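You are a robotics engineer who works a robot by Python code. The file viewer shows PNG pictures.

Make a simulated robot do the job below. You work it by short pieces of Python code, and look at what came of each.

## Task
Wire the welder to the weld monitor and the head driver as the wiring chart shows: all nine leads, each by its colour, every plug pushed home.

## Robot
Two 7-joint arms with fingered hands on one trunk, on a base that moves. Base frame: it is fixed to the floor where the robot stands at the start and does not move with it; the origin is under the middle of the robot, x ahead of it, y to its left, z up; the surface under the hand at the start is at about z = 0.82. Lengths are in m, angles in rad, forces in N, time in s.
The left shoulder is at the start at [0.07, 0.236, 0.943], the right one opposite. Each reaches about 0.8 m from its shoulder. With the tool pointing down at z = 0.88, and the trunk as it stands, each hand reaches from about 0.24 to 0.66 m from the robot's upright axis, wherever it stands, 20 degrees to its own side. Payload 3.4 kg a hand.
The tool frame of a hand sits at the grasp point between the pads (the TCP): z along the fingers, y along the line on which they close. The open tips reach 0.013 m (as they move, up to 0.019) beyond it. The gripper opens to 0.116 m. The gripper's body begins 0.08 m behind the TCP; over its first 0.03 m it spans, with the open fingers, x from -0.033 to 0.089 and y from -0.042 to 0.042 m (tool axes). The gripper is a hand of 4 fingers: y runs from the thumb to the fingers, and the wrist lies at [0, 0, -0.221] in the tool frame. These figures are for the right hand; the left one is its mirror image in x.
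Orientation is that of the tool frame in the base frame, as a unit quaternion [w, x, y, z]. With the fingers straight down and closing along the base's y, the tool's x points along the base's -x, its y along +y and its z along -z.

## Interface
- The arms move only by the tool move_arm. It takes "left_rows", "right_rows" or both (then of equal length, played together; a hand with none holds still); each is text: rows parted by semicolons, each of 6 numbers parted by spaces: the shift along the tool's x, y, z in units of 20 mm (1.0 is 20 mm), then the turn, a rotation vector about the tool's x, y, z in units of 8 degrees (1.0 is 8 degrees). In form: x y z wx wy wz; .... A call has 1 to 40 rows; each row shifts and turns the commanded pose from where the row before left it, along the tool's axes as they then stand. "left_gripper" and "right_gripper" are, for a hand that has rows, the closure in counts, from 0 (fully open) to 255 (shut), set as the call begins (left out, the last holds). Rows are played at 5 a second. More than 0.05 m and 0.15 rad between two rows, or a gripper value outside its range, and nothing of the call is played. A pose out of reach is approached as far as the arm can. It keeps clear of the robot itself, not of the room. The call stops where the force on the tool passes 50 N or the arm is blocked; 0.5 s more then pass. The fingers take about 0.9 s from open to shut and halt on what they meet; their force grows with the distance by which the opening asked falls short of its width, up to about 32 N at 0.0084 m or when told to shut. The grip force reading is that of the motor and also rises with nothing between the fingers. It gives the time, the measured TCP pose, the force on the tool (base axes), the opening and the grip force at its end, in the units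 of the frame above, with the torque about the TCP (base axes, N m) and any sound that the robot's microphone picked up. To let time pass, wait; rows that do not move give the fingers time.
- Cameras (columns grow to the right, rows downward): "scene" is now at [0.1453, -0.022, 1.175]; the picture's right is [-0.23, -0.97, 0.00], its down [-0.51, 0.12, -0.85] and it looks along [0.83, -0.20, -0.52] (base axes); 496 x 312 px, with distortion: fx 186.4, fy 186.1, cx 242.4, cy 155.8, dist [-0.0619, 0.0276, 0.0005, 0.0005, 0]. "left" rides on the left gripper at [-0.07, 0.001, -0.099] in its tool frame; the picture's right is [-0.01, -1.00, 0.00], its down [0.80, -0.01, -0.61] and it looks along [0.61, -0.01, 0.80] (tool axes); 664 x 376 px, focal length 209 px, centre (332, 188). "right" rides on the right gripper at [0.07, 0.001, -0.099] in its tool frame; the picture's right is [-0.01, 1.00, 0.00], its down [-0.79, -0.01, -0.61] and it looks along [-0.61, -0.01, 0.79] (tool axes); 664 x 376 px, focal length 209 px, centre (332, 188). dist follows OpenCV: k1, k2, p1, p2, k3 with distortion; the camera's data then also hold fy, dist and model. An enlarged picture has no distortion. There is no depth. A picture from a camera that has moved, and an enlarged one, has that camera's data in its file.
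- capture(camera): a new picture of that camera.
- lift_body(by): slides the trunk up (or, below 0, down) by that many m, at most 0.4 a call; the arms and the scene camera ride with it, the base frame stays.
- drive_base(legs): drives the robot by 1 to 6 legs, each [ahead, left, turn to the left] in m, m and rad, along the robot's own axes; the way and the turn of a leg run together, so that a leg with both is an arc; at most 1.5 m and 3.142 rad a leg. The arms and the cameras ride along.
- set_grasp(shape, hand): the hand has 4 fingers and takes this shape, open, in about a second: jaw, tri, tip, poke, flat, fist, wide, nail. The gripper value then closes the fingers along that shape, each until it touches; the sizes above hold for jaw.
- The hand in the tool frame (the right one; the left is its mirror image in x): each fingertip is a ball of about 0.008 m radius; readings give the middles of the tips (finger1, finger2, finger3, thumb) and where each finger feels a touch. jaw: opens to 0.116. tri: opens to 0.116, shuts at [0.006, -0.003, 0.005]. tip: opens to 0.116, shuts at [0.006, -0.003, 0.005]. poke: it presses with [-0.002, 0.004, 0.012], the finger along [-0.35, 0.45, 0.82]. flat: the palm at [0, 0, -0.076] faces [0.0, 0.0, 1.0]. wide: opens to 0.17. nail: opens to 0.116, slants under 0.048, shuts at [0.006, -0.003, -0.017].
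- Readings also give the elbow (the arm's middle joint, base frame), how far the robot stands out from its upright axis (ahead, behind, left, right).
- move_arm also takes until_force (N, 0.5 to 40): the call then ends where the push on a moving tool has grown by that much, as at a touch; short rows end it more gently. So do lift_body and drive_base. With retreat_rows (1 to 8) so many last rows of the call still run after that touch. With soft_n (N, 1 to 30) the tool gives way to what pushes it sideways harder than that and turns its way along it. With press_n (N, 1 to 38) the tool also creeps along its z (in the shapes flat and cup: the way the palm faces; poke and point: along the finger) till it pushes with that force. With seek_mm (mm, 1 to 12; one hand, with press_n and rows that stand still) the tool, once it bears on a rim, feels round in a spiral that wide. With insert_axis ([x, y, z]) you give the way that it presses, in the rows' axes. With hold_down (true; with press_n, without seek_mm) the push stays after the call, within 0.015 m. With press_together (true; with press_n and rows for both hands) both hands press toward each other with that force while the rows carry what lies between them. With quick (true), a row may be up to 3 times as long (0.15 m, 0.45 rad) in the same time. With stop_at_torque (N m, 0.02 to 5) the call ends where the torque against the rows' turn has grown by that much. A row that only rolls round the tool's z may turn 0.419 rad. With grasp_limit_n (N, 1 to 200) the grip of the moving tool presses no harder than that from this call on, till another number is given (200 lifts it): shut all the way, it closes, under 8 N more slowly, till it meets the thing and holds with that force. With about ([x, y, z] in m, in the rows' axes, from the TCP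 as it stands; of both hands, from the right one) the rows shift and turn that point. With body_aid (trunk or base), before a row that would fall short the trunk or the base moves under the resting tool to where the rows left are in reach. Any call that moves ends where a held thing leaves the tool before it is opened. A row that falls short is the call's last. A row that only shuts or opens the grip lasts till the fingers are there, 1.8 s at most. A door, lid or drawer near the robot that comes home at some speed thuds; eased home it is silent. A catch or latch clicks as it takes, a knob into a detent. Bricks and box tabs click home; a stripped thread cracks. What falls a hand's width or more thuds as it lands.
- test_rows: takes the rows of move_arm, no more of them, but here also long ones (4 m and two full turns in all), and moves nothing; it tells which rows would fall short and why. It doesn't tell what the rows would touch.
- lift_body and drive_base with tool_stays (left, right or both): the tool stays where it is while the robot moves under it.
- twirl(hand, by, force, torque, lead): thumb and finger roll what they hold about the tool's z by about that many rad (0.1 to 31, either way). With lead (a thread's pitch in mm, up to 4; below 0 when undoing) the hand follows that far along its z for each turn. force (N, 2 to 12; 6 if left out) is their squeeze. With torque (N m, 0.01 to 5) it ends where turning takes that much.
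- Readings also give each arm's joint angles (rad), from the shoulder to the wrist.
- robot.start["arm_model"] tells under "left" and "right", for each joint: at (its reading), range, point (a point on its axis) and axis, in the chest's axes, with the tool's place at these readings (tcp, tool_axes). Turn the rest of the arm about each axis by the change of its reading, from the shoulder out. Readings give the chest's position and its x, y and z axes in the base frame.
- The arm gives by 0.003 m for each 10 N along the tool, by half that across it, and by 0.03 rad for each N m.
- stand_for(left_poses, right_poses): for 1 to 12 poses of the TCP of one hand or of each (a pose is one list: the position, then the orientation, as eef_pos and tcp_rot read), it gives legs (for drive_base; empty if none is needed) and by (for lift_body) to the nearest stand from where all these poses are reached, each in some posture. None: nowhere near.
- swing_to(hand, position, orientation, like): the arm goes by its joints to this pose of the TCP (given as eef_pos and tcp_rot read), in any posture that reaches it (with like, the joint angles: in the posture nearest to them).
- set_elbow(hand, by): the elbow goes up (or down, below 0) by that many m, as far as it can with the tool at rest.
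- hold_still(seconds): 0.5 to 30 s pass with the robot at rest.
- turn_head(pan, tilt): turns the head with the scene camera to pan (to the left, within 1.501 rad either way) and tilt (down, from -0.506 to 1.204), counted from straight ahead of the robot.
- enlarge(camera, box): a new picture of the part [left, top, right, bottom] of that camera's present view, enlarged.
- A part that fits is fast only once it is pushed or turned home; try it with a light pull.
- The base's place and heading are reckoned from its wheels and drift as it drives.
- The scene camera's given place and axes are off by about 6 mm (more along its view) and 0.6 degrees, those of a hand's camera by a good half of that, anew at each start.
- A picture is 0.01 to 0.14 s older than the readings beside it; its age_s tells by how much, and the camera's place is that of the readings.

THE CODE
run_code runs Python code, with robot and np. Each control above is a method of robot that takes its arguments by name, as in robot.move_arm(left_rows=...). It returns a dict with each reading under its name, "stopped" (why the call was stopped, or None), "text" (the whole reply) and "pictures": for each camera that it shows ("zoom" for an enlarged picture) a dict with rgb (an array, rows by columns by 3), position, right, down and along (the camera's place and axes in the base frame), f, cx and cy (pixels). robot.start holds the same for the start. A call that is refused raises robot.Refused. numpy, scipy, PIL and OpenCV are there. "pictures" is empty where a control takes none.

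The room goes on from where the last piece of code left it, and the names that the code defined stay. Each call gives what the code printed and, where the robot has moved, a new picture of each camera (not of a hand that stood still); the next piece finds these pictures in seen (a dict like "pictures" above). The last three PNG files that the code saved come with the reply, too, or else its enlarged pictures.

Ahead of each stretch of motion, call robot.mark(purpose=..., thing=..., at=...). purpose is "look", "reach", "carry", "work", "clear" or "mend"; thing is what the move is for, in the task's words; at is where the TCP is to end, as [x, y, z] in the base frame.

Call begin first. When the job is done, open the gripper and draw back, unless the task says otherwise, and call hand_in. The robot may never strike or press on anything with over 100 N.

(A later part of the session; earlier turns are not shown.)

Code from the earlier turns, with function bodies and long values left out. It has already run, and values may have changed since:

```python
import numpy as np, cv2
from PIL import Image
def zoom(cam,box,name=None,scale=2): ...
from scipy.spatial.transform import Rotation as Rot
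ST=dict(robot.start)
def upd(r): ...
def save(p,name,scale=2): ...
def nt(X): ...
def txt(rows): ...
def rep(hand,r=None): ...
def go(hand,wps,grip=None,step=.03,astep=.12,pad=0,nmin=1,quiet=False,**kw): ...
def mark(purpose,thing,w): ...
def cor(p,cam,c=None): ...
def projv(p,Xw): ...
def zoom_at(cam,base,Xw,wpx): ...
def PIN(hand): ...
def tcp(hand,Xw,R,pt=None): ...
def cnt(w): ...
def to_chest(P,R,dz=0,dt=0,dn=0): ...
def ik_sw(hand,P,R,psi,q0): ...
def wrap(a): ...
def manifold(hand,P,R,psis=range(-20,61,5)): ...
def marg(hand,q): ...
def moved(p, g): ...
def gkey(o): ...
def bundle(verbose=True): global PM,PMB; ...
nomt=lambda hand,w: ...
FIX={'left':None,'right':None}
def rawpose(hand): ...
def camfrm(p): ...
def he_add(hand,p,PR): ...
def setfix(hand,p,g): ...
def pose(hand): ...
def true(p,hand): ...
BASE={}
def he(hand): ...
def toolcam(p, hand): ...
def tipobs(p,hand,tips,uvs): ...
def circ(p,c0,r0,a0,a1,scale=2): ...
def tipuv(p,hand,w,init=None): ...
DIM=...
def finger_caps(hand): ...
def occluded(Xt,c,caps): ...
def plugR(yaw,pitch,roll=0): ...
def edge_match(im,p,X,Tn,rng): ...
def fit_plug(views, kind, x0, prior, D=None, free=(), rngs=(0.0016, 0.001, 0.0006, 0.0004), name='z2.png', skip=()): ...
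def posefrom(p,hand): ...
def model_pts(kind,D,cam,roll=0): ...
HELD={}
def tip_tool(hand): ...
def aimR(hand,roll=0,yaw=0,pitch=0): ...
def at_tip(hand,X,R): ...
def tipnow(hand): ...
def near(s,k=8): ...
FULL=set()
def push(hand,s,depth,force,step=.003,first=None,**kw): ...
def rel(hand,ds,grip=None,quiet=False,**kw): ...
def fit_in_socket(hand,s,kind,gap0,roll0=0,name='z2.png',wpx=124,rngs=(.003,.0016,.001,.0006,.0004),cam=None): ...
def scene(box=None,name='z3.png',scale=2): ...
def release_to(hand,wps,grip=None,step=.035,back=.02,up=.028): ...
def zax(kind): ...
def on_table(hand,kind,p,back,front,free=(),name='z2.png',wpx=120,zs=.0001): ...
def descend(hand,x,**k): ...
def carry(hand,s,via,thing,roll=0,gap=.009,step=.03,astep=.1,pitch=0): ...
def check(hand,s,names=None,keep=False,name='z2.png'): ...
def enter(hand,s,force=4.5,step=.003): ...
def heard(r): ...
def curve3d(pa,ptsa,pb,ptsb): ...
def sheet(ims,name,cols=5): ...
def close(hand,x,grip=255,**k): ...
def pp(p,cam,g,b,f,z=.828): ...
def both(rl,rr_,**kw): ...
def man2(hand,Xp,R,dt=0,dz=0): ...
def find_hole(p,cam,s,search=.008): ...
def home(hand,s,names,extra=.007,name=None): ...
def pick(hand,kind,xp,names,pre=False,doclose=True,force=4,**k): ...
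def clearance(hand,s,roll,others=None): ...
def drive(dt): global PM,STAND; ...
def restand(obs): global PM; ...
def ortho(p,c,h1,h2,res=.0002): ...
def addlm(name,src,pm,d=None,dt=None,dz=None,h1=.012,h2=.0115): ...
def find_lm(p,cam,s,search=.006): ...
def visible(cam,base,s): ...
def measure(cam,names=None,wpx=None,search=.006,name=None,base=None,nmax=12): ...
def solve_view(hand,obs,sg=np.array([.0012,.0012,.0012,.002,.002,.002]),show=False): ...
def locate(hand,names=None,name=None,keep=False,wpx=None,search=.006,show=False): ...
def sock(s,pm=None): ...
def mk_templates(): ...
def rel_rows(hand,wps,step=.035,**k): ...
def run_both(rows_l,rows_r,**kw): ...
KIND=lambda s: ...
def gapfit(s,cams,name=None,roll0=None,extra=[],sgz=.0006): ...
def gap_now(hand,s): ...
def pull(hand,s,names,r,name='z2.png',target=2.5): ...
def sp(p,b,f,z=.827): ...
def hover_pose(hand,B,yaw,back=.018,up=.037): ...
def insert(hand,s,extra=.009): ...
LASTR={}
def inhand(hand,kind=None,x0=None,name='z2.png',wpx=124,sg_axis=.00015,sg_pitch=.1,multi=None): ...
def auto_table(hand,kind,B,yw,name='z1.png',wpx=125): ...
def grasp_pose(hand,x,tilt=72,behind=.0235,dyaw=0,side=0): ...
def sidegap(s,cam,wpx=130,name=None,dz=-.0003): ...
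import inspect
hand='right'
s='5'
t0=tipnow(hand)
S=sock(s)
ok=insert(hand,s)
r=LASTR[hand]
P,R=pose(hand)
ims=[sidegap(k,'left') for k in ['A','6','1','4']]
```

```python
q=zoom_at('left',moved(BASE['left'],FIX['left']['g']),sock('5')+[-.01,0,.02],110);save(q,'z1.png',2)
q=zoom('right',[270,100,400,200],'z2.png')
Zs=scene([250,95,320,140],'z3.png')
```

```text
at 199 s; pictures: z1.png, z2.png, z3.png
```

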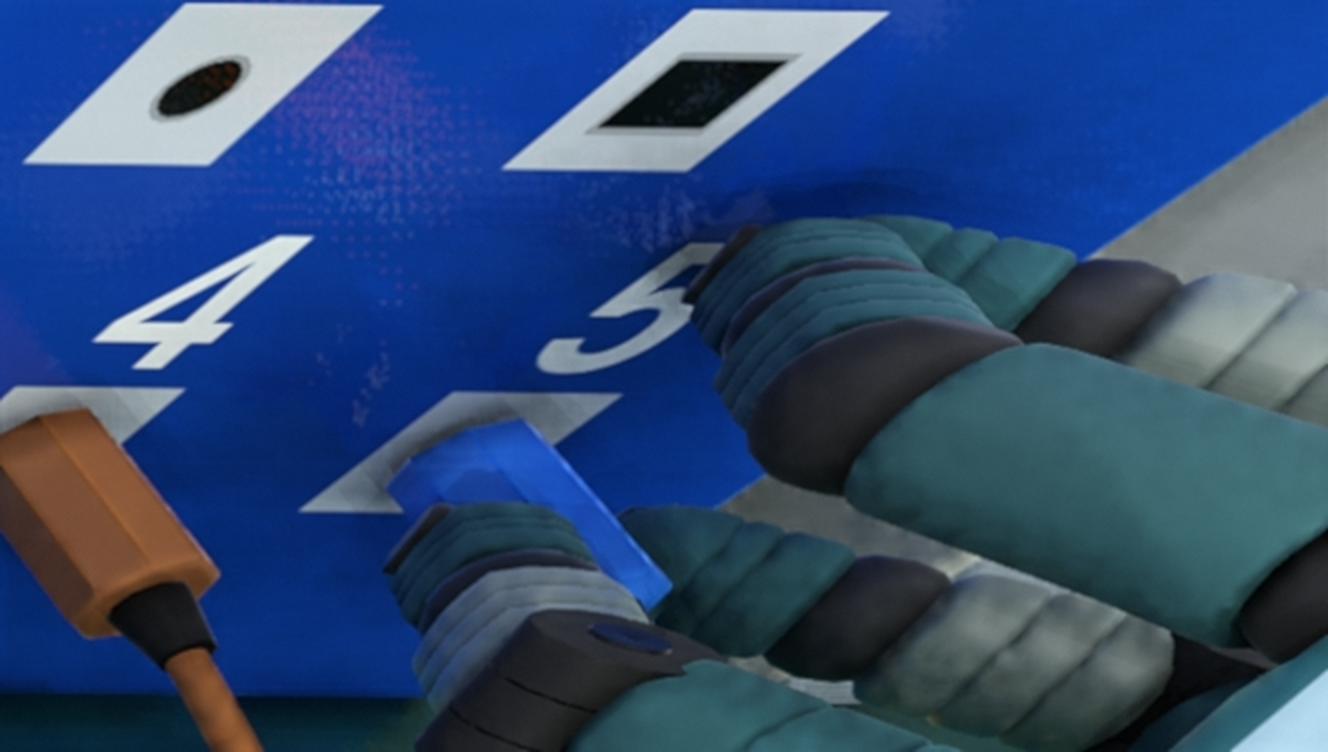

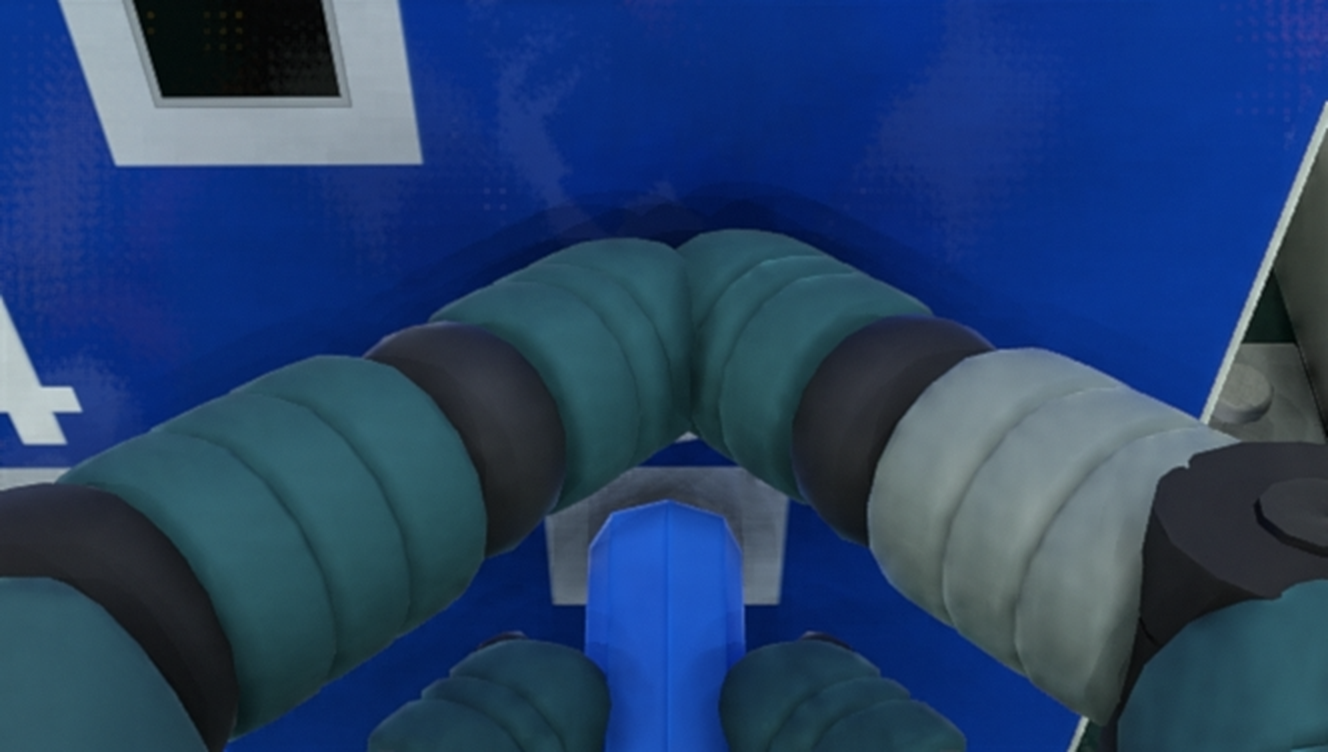

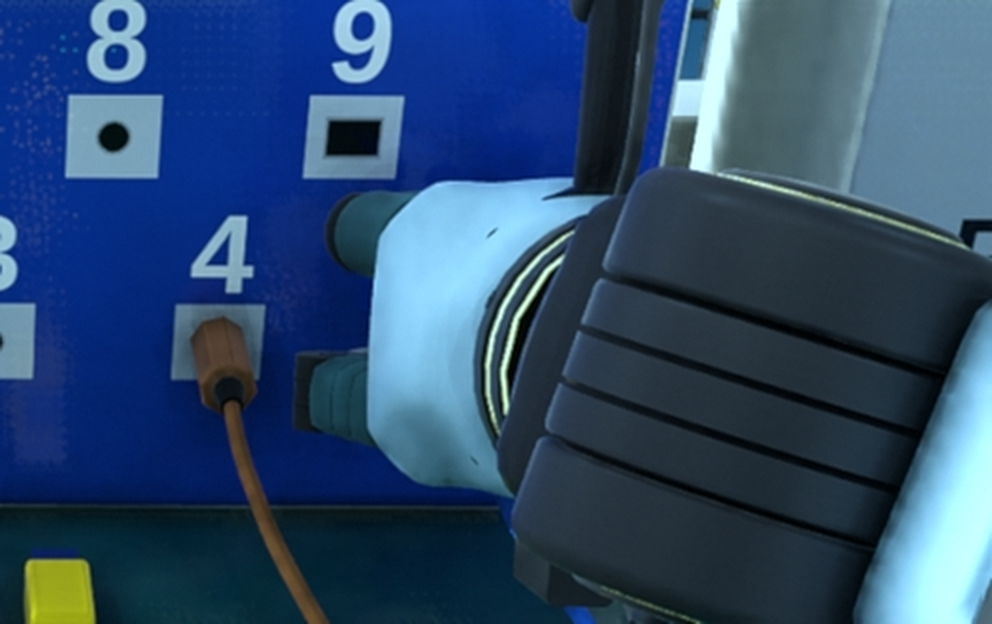

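```python
def tipup(hand,deg,d=(0,0,0),n=3):
    R=pose(hand)[1];w=R.T@np.array([0,-1.,0])*deg/8/n;rows=[np.r_[R.T@np.asarray(d,float)/.02/n,w] for i in range(n)]+[np.zeros(6)]*2
    r=upd(robot.move_arm(**{hand+'_rows':txt(rows)},about=[float(v) for v in PIN(hand)]));rep(hand)
    print(heard(r),'mean F',nt(r[hand+'_mean force']).round(1),'torque',nt(r[hand+'_torque']).round(2),ST[hand+'_fingertips']);return r
mark('work','press the blue plug home in socket 5',pose(hand)[0])
r=tipup(hand,4,d=(-.001,0,.0005))
check(hand,s,name='z1.png');print('gap',gap_now(hand,s))
```

```text
right P [ 1.0015 -0.041   0.89  ] tilt/yaw/roll [75.57  1.57  0.45] F [-16.2  -1.2   1.2] w 0.0002 gf 31.8 elb [ 0.58 -0.27  0.94] t 200.5
[] mean F [-16.2  -1.6   1.3] torque [-0.02  0.38 -0.02] [[0.0192, 0.0063, 0.0054], [-0.0191, 0.012, 0.0038], [-0.019, -0.0107, 0.0042], [0.0191, -0.0034, 0.0036]]
right used l9 9 l8 8 l3 lF 7 3 F l2 G | bad 5
  view err [-0.9  0.3  0.1] [-0.03 -0.18 -0.14] res 1.0 pinch [ 1.0011 -0.0405  0.8706] [75.73  1.33  0.35]
held: yaw/pitch/roll [0.3 0.7 2.2] pinch behind front 21.1 tip [ 1.0313 -0.0407  0.8696] in tool [-12.5   0.9  34.5] size 7.51 (64, 68)
tip - socket [ 9.4  0.1 -0.2]
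gap -0.13121647566194383
at 201 s; pictures: scene, right, z1.png
```

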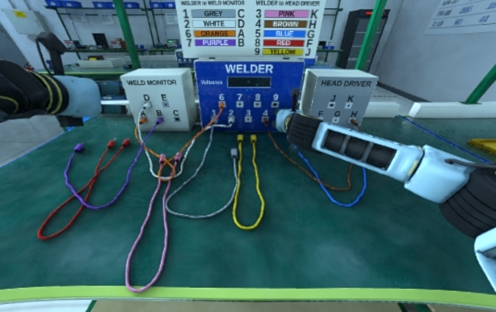

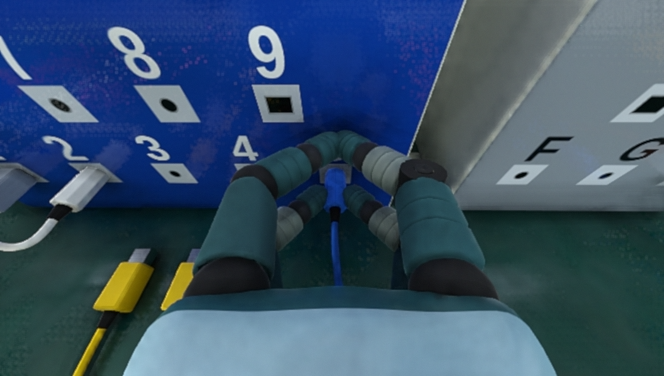

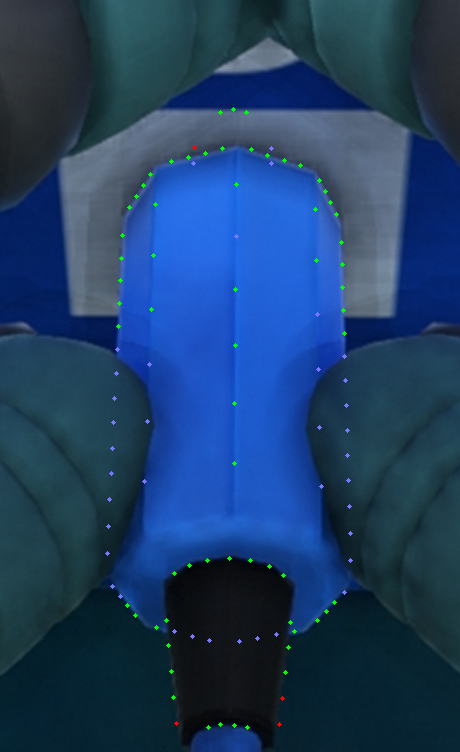

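```python
r=pull(hand,s,None,r);FULL.add(s)
def home(hand,s,names,extra=.007,name=None,deg=None):
    locate(hand,names,name=None);inhand(hand,name=name);H=HELD[hand];pl=DIM[H['kind']]['pl'];e=tipnow(hand)-sock(s);print('tip - socket',(e*1000).round(1))
    if e[0]<.0025: print('not in the hole');return None
    P,R=pose(hand);front=(R@H['f'])[0];up=max((R@np.array(t_))[0] for t_ in ST[hand+'_fingertips'])+.008
    clr=front-up                    # needs about 5.5 mm before the load, as the nails stand out and the pinch gives
    if deg is None: deg=float(np.clip((.0058-clr)/.00063,0,6))
    F=nt(ST[hand+'_contact_force'])[0];rem=pl-e[0]+extra+min(F,0)*.00045;k=max(int(np.ceil(rem/.0025)),3)
    w=R.T@np.array([0,-1.,0])*deg/8/k;rows=[];Rk=R.copy()
    for i in range(k):
        rows.append(np.r_[Rk.T@np.array([rem/k,0,-.0016/k])/.02,w]);Rk=Rk@Rot.from_rotvec(w*np.radians(8)).as_matrix()
    r=upd(robot.move_arm(**{hand+'_rows':txt(rows+[np.zeros(6)]*2)},about=[float(v) for v in PIN(hand)]));rep(hand)
    print('tip clearance %.1f, tilt up %.1f'%(clr*1000,deg),heard(r),'mean F',nt(r[hand+'_mean force']).round(1),'torque',nt(r[hand+'_torque']).round(2));return r
Zs=scene([310,110,440,230],'z3.png')
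```

```text
pull F [ 0.9 -0.6  0.5] []
right used l9 9 l8 8 l3 lF 7 3 F l2 G | bad 5
  view err [-2.   0.5 -0.7] [-0.01 -0.08 -0.16] res 1.0 pinch [ 1.     -0.0406  0.8706] [76.07  1.24  0.35]
held: yaw/pitch/roll [0.4 0.8 2.1] pinch behind front 22.1 tip [ 1.0312 -0.0407  0.8697] in tool [-12.4   0.8  35.5] size 7.50 (64, 69)
depth after pull [ 9.3  0.1 -0.1] gap -0.13
at 201 s; pictures: scene, z2.png, z3.png
```

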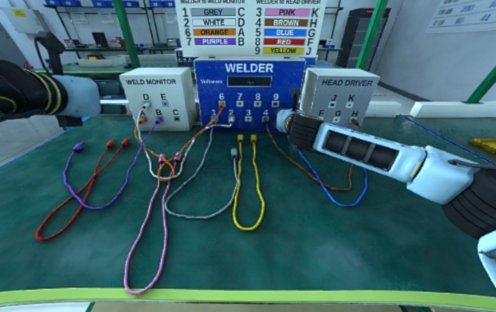

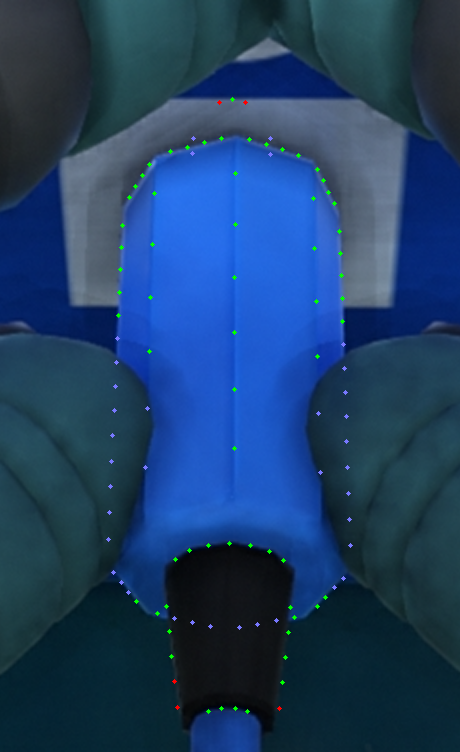

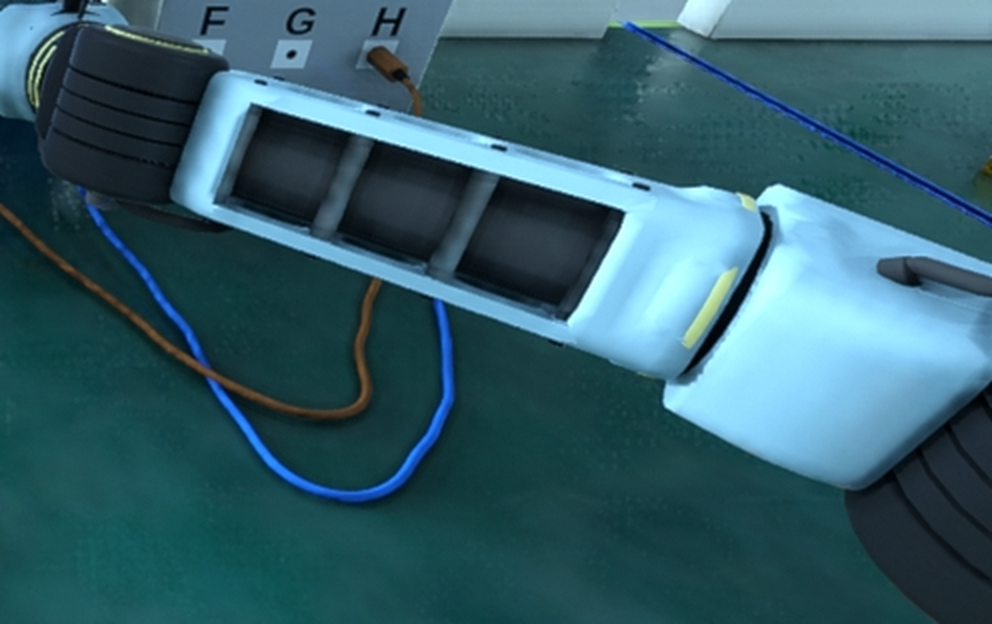

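```python
exec(inspect.getsource(home).replace('.0058','.0050')) if False else None
def home(hand,s,names,extra=.007,name=None,deg=None):
    locate(hand,names,name=None);inhand(hand,name=name);H=HELD[hand];pl=DIM[H['kind']]['pl'];e=tipnow(hand)-sock(s);print('tip - socket',(e*1000).round(1))
    if e[0]<.0025: print('not in the hole');return None
    P,R=pose(hand);front=(R@H['f'])[0];up=max((R@np.array(t_))[0] for t_ in ST[hand+'_fingertips'])+.008
    clr=front-up
    if deg is None: deg=float(np.clip((.0050-clr)/.00063,0,6))
    F=nt(ST[hand+'_contact_force'])[0];rem=pl-e[0]+extra+min(F,0)*.00045;k=max(int(np.ceil(rem/.0025)),3)
    w=R.T@np.array([0,-1.,0])*deg/8/k;rows=[];Rk=R.copy()
    for i in range(k):
        rows.append(np.r_[Rk.T@np.array([rem/k,0,-.0012/k])/.02,w]);Rk=Rk@Rot.from_rotvec(w*np.radians(8)).as_matrix()
    r=upd(robot.move_arm(**{hand+'_rows':txt(rows+[np.zeros(6)]*2)},about=[float(v) for v in PIN(hand)]));rep(hand)
    print('tip clearance %.1f, tilt up %.1f'%(clr*1000,deg),heard(r),'mean F',nt(r[hand+'_mean force']).round(1),'torque',nt(r[hand+'_torque']).round(2));return r
pull.__defaults__=('z2.png',3.5)
B=np.array([.940,-.297]);P,R=hover_pose(hand,B,-6,back=.025,up=.047)
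mark('reach','blue lead, second plug',P)
r=release_to(hand,[(np.array([.93,-.15,.935]),R),(P+[-.002,.03,.018],R),(P,R,.02)])
locate(hand)
xp,q=auto_table(hand,'bar',B,-6)
Zh=true(zoom(hand,[232,100,432,300],'z2.png'),hand)
Zs=scene([310,110,440,230],'z3.png')
```

```text
right P [ 0.9156 -0.297   0.8947] tilt/yaw/roll [71.77 -5.97  0.02] F [-0.1 -0.3  0.5] w 0.0262 gf 0.0 elb [ 0.43 -0.41  0.92] t 204.7
["right joints allow a turn about the tool's z of: [3.665, -2.618]"]
[1.78, 1.321, -1.611, 1.841, -2.416, 0.78, -0.571]
right used K lH J lG G lF F | bad 
  view err [-1.  -0.1 -0.1] [-0.06 -0.01 -0.04] res 0.8 pinch [ 0.9134 -0.2955  0.875 ] [71.92 -5.88 -0.01]
plug front [ 0.973  -0.3013  0.827 ] yaw/pitch/roll [-13.3  -0.  -10.9] (43, 64)
at 205 s; pictures: scene, right, z1.png, z2.png, z3.png
```

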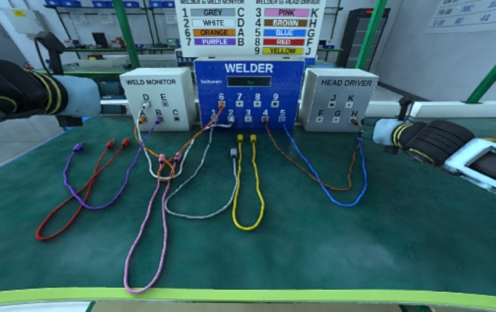

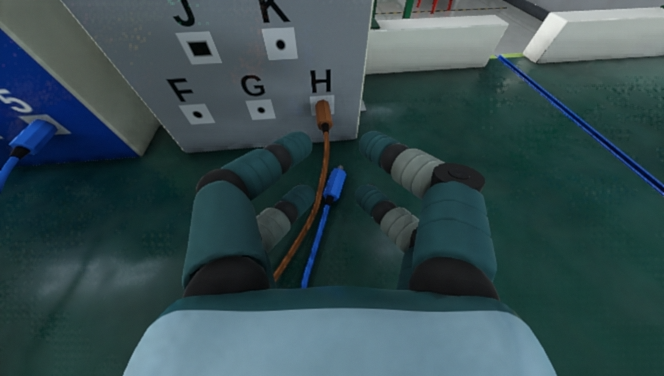

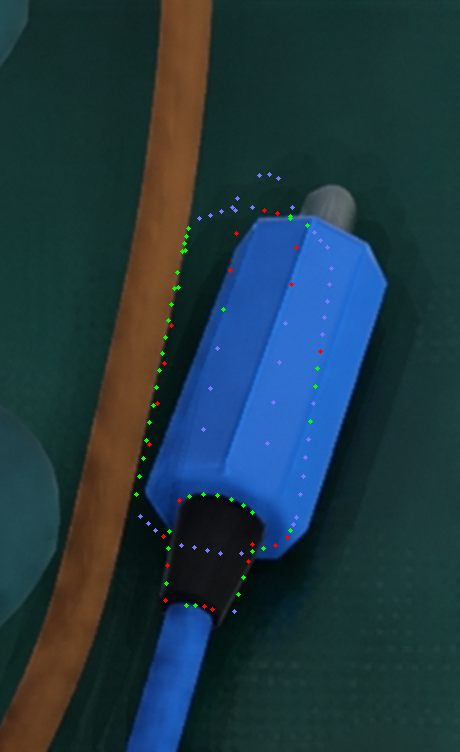

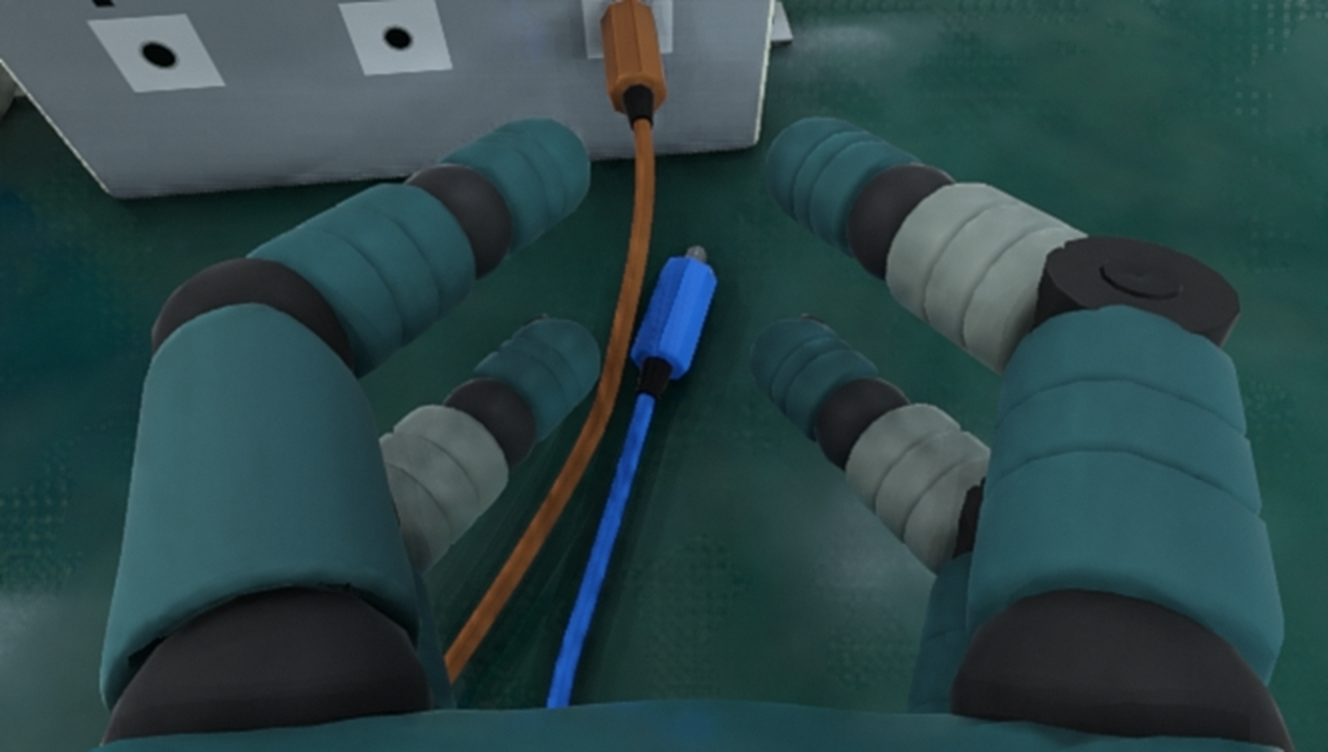

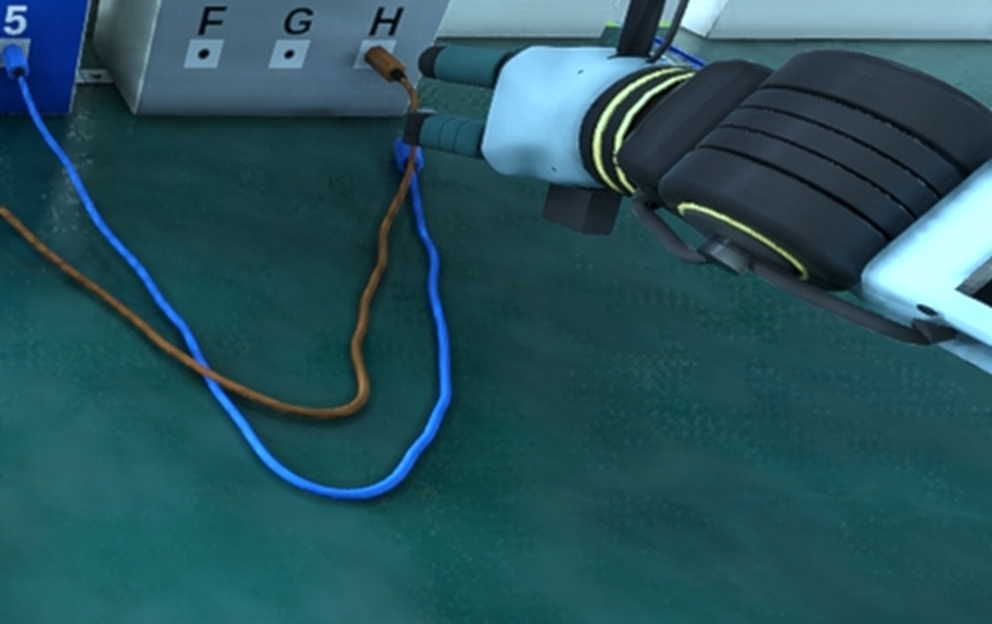

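```python
B,yw=sp(Zh,(660,352),(692,268));print(B,yw)
xp,q=auto_table(hand,'bar',B,yw)
hp=[(642,125),(644,200),(633,280),(618,350),(603,410),(560,490),(505,580),(455,670)]
sp_=[(400,76),(411,88),(416,105),(413,150),(405,185),(388,220),(380,260),(366,300),(357,350)]
curve3d(Zh,hp,cor(Zs,'scene'),sp_)
print(grasp_pose(hand,xp)[0]);print(man2(hand,*grasp_pose(hand,xp)))
```

```text
[ 0.9473 -0.2959  0.827 ] -23.50571542955965
plug front [ 0.9713 -0.3065  0.827 ] yaw/pitch/roll [-22.2  -0.    0.4] (95, 98)
(642, 125) [ 0.9838 -0.2957  0.8693] 0.0
(644, 200) [ 0.9641 -0.2943  0.8646] 0.1
(633, 280) [ 0.949  -0.2902  0.8551] 0.1
(618, 350) [ 0.9356 -0.2855  0.8474] 0.1
(603, 410) [ 0.9254 -0.2809  0.8391] 0.1
(560, 490) [ 0.9082 -0.2706  0.8369] 0.1
(505, 580) [ 0.8913 -0.2585  0.8333] 0.1
(455, 670) [ 0.8766 -0.2474  0.826 ] 0.2
[ 0.9496 -0.2976  0.828 ]
-20:z0.84/m0.00 -10:z0.87/m0.07 0:z0.91/m0.13 10:z0.94/m0.18 20:z0.97/m0.23 30:z1.01/m0.09 40:z1.03/m-0.10 50:z1.06/m-0.25
at 205 s; pictures: z1.png
```

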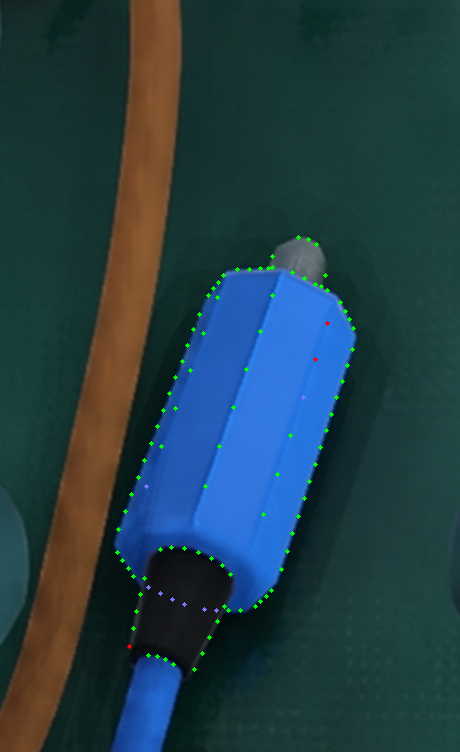

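```python
mark('reach','blue lead, second plug',tcp(hand,*grasp_pose(hand,xp,behind=.0242)))
x2=pick(hand,'bar',xp,None,doclose=False,behind=.0242)
save(BASE[hand],'z3.png',2)
```

```text
right P [ 0.9504 -0.2981  0.8473] tilt/yaw/roll [ 72.07 -22.42  -0.03] F [ 0.4 -0.5 -0.2] w 0.0262 gf 0.0 elb [ 0.49 -0.38  0.92] t 207.8
["right joints allow a turn about the tool's z of: [3.491, -3.142]"]
right used lH lG G F | bad 
  view err [-2.   1.  -0.6] [-0.06  0.03  0.04] res 0.5 pinch [ 0.949  -0.2965  0.828 ] [ 72.09 -22.44  -0.15]
pinch error [ 0.   0.8 -0. ] [1.728, 1.075, -1.712, 1.696, -2.714, 1.045, -0.173]
plug moved [-0.1  0.   0. ] -0.2 (72, 91)
NOT CLOSED [ 0.0001  0.0007 -0.    ]
at 208 s; pictures: scene, right, z1.png, z3.png
```

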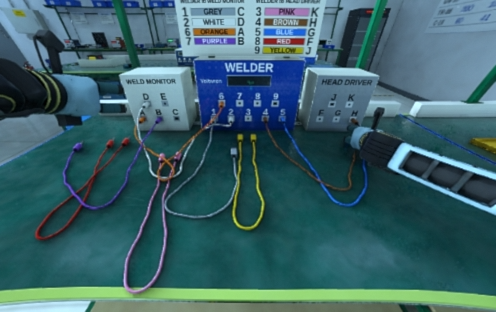

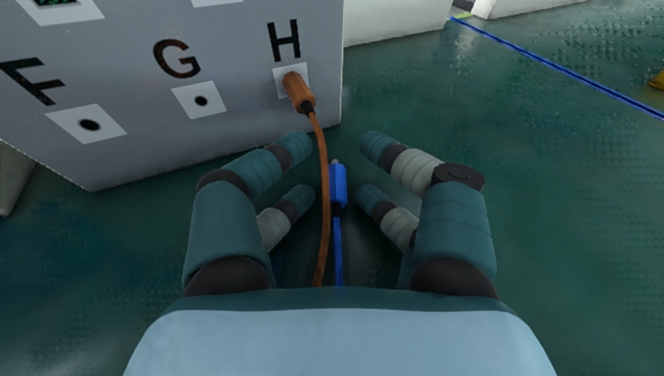

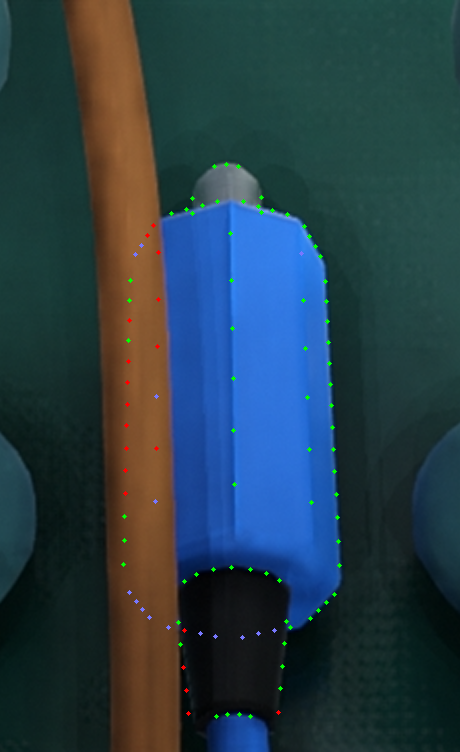

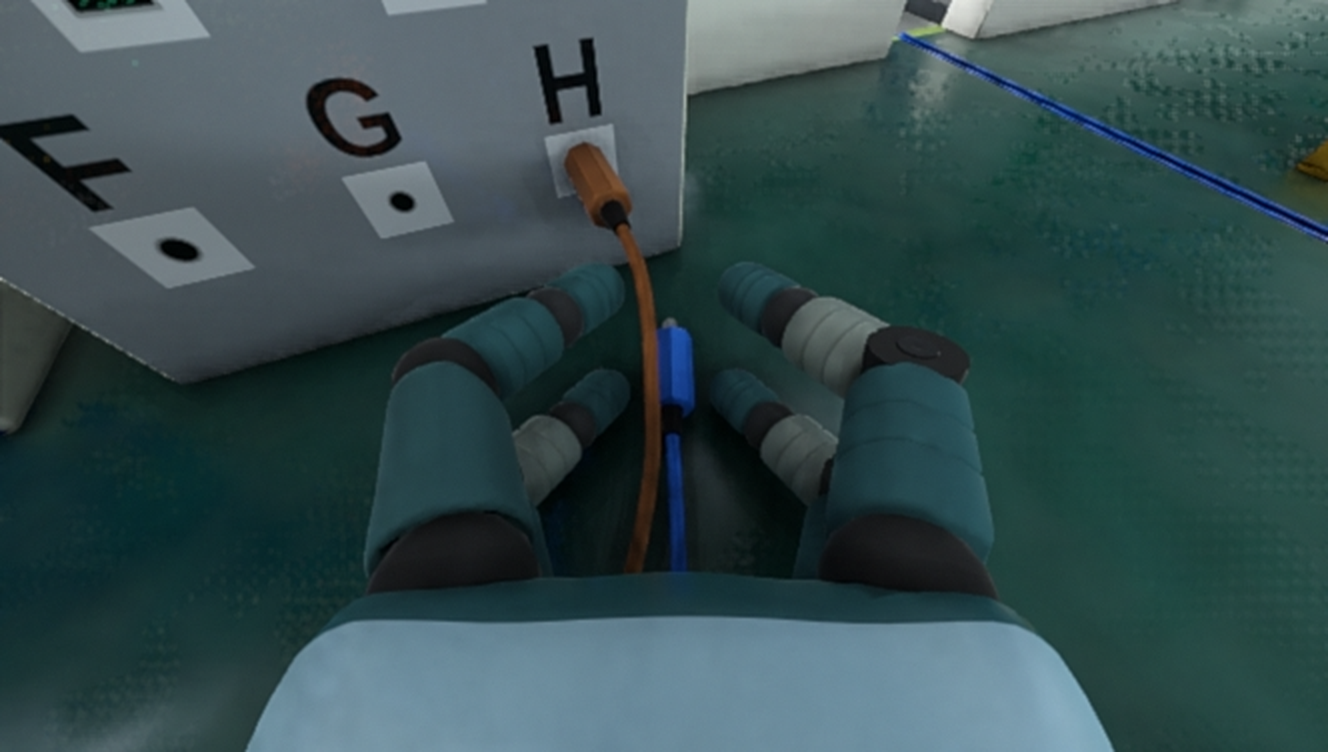

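```python
r=close(hand,x2,grip=cnt(.0075),behind=.0242)
locate(hand);inhand(hand,'bar',x2);zoom(hand,[262,110,402,260],'z3.png')
```

```text
right P [ 0.9503 -0.2995  0.8479] tilt/yaw/roll [ 71.91 -22.26  -0.06] F [-0.   0.7  0.7] w 0.0069 gf 2.3 elb [ 0.49 -0.38  0.92] t 210.5
['right_touch: [-, [-0.0191, 0.0074, 0.0039], [-0.0193, -0.0072, 0.0046], -]'] [[0.019, 0.007, 0.0025], [-0.0192, 0.0128, 0.0051], [-0.02, -0.013, 0.0059], [0.0183, -0.0095, 0.004]]
right used lH lG G F | bad 
  view err [-0.4  0.1 -0.9] [ 0.    0.01 -0.01] res 0.6 pinch [ 0.9487 -0.2972  0.8285] [ 72.11 -22.37  -0.19]
held: yaw/pitch/roll [-21.9  -0.3   0.2] pinch behind front 24.7 tip [ 0.9798 -0.3102  0.827 ] in tool [-10.1   0.2  37.5] size 7.55 (66, 74)
at 211 s; pictures: scene, right, z2.png, z3.png
```

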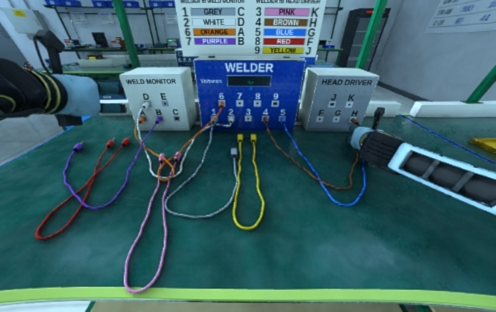

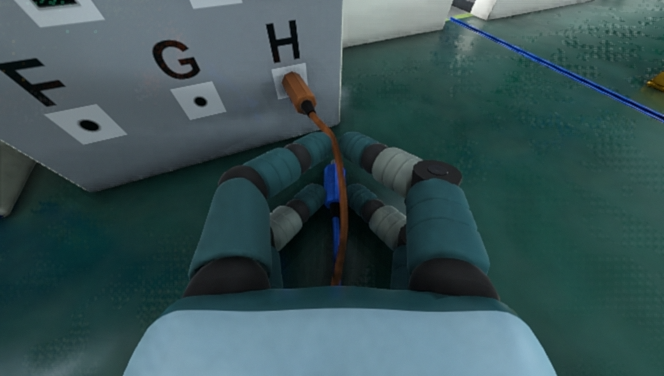

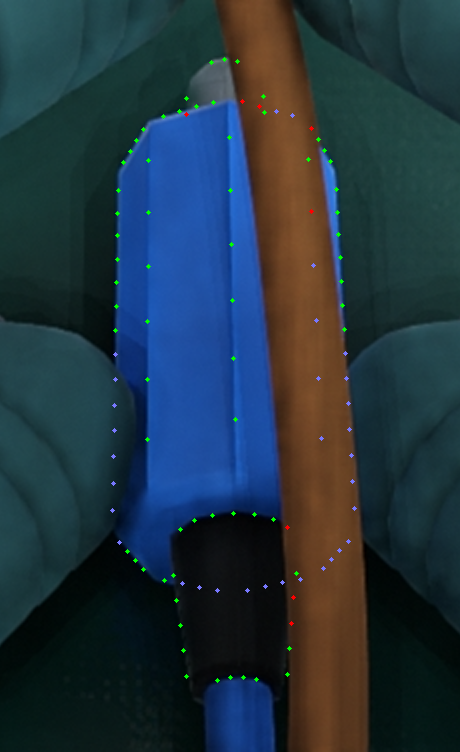

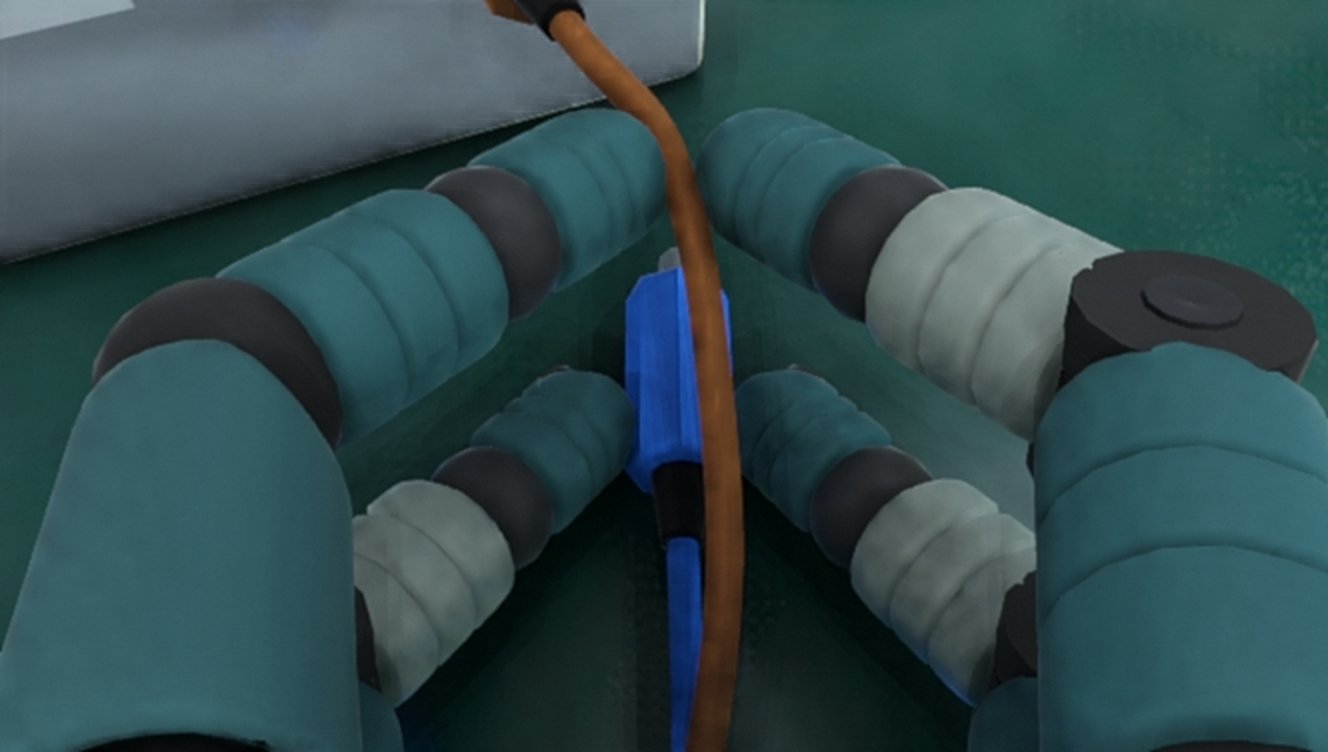

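```python
P,R=pose(hand);a=plugR(x2[3],0)
mark('carry','blue lead to socket G',P+a[:,1]*.007-a[:,0]*.010+[0,0,.022])
r=go(hand,[(P+a[:,1]*.0065-a[:,0]*.002+[0,0,.002],R,.007),(P+a[:,1]*.007-a[:,0]*.010+[0,0,.022],R,.009)])
locate(hand);inhand(hand);zoom(hand,[262,110,402,260],'z3.png')
```

```text
right P [ 0.9455 -0.2891  0.8631] tilt/yaw/roll [ 71.91 -22.26  -0.06] F [ 0.2 -0.8  0.9] w 0.0087 gf 0.0 elb [ 0.5  -0.37  0.92] t 212.7
STOPPED stopped in row 5 (right hand): the held thing left the tool; the commanded pose is now the measured one
['right_touch: [-, [-0.0198, 0.0061, 0.0045], [-0.0206, -0.0081, 0.0048], -]', "right joints allow a turn about the tool's z of: [3.491, -3.142]", 'stopped in row 5 (right hand): the held thing left the tool; the commanded pose is now the measured one']
right used K J lH G lF F | bad lG
  view err [-1.   1.3 -0.2] [-0.15 -0.   -0.08] res 0.7 pinch [ 0.9445 -0.2874  0.8445] [ 72.17 -22.39  -0.17]
held: yaw/pitch/roll [-22.2  -0.2  -5.4] pinch behind front 24.2 tip [ 0.9754 -0.2997  0.8431] in tool [-10.1  -0.4  37.1] size 7.58 (50, 65)
at 213 s; pictures: scene, right, z2.png, z3.png
```

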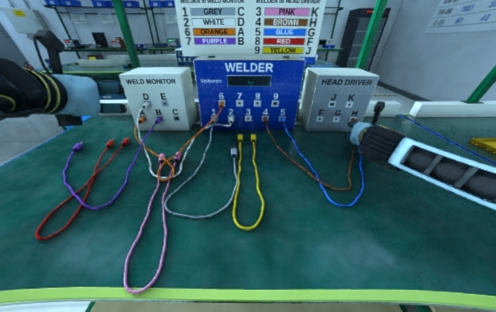

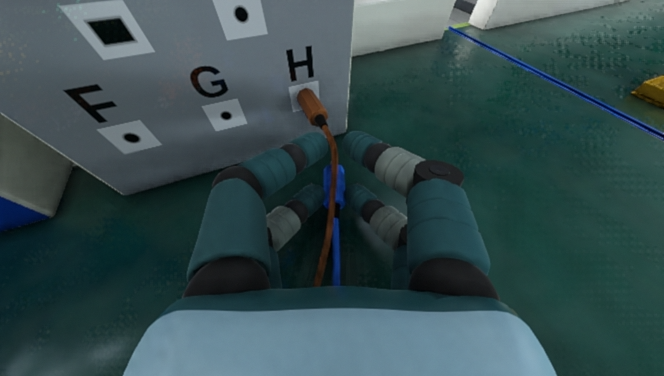

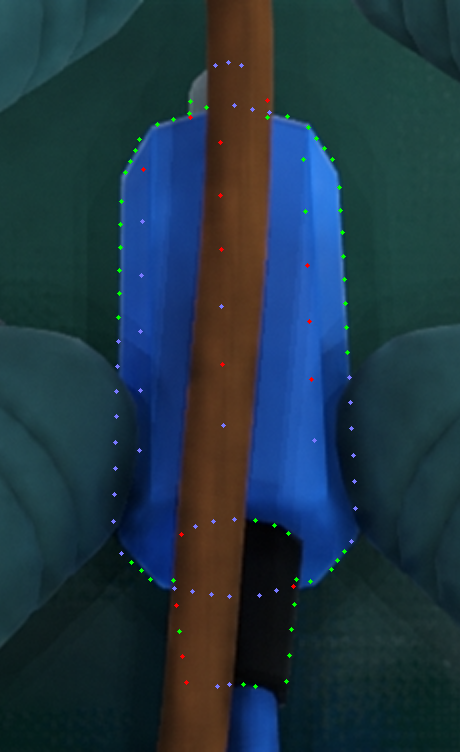

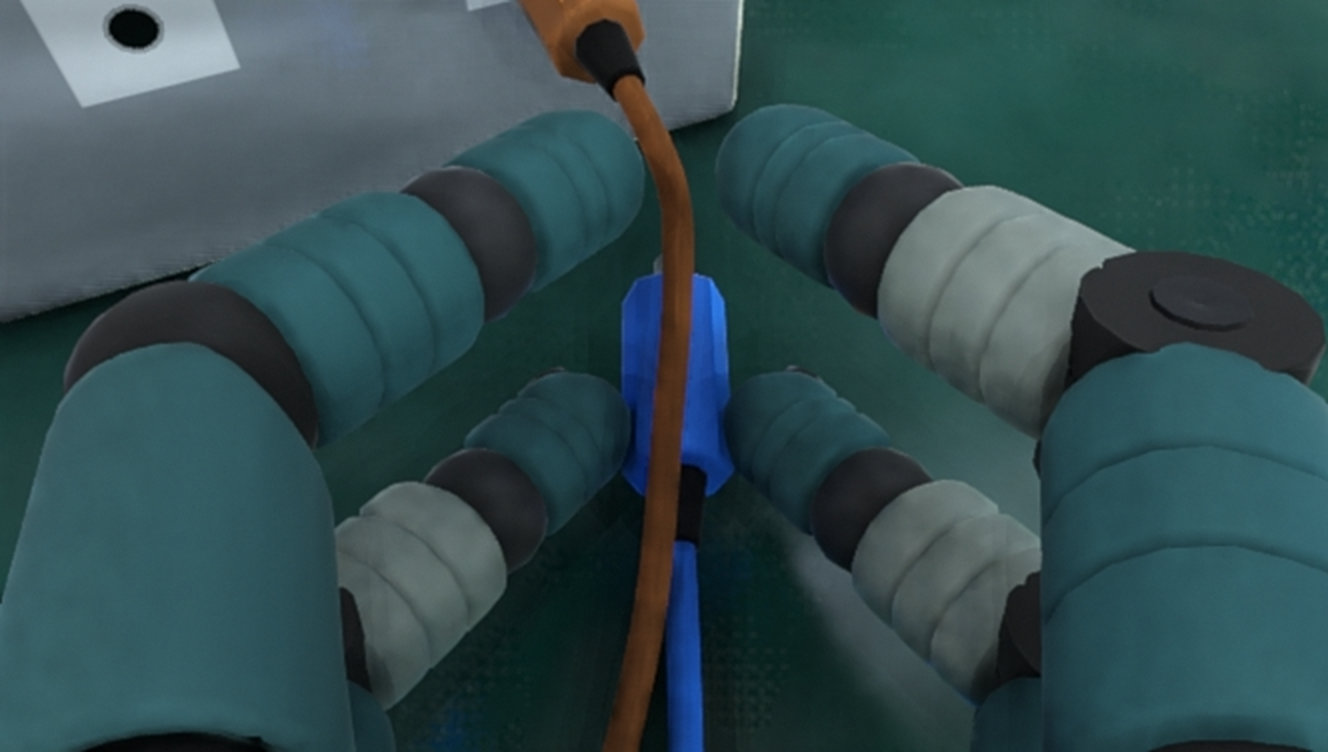

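```python
Zs=scene([335,105,405,165],'z3.png',3);print(ST['right_fingertips'])
P,R=pose(hand);q=cor(Zs,'scene');print([ (projv(q,P+R@np.array(t_))*3).round() for t_ in ST['right_fingertips']])
```

```text
[[0.0192, 0.012, 0.0049], [-0.0197, 0.0138, 0.0056], [-0.018, -0.0134, 0.0051], [0.0179, -0.0129, 0.004]]
[array([685., 326.]), array([634., 508.]), array([494., 476.]), array([550., 312.])]
at 213 s; pictures: z3.png
```

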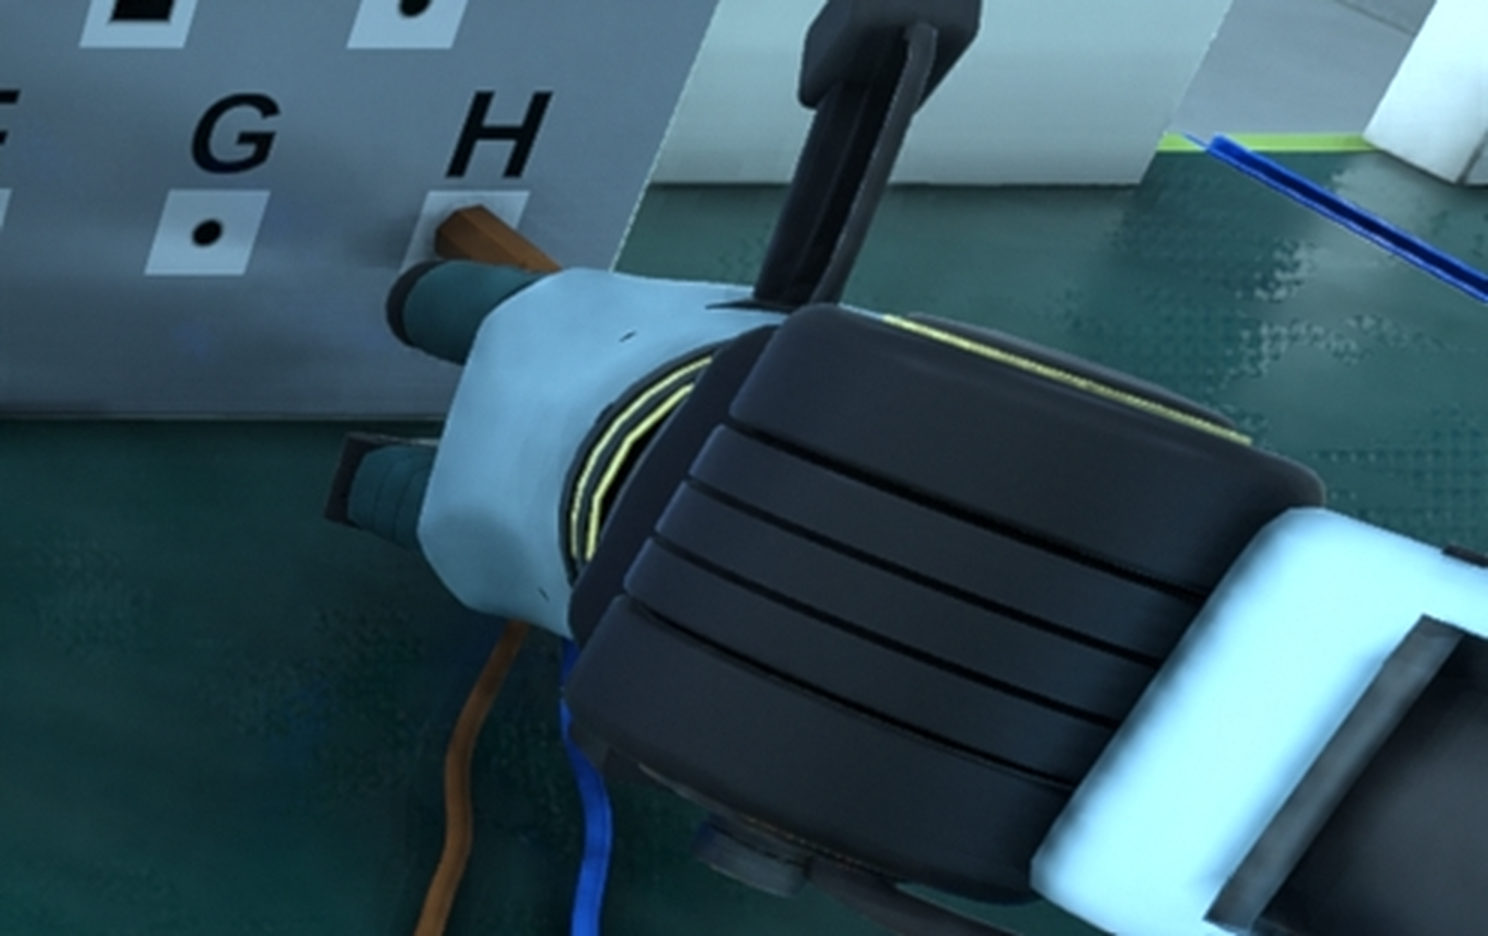

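```python
q=zoom(hand,[262,110,402,260]);qt=true(q,hand);im=cv2.resize(q['rgb'],None,fx=2,fy=2)
C=np.array([[0.9838,-0.2957,0.8693],[0.9641,-0.2943,0.8646],[0.949,-0.2902,0.8551],[0.9356,-0.2855,0.8474],[0.9254,-0.2809,0.8391],[0.9082,-0.2706,0.8369]])
for u in projv(qt,C): cv2.circle(im,tuple((u*2).astype(int)),5,(255,255,0),-1)
Image.fromarray(im).save('z3.png')
P,R=pose(hand);up=P+R@np.array([.019,0,.005]);print(up,np.linalg.norm(C-up,axis=1))
# cord width in px along the picture
g=q['rgb'].astype(int)
for v in (60,80,100,120,160,200,260,320):
    m=(g[v,:,0]>g[v,:,2]+25)&(g[v,:,0]>g[v,:,1]+10);print(v,m[280:400].sum())
print(qt['f'],np.linalg.norm(nt(qt['position'])-up))
```

```text
[ 0.9553 -0.2918  0.8807] [0.031  0.0185 0.0264 0.0392 0.0524 0.0677]
60 16
80 16
100 14
120 15
160 13
200 13
260 15
320 16
524.3 0.1202877371588218
at 213 s; pictures: z3.png
```

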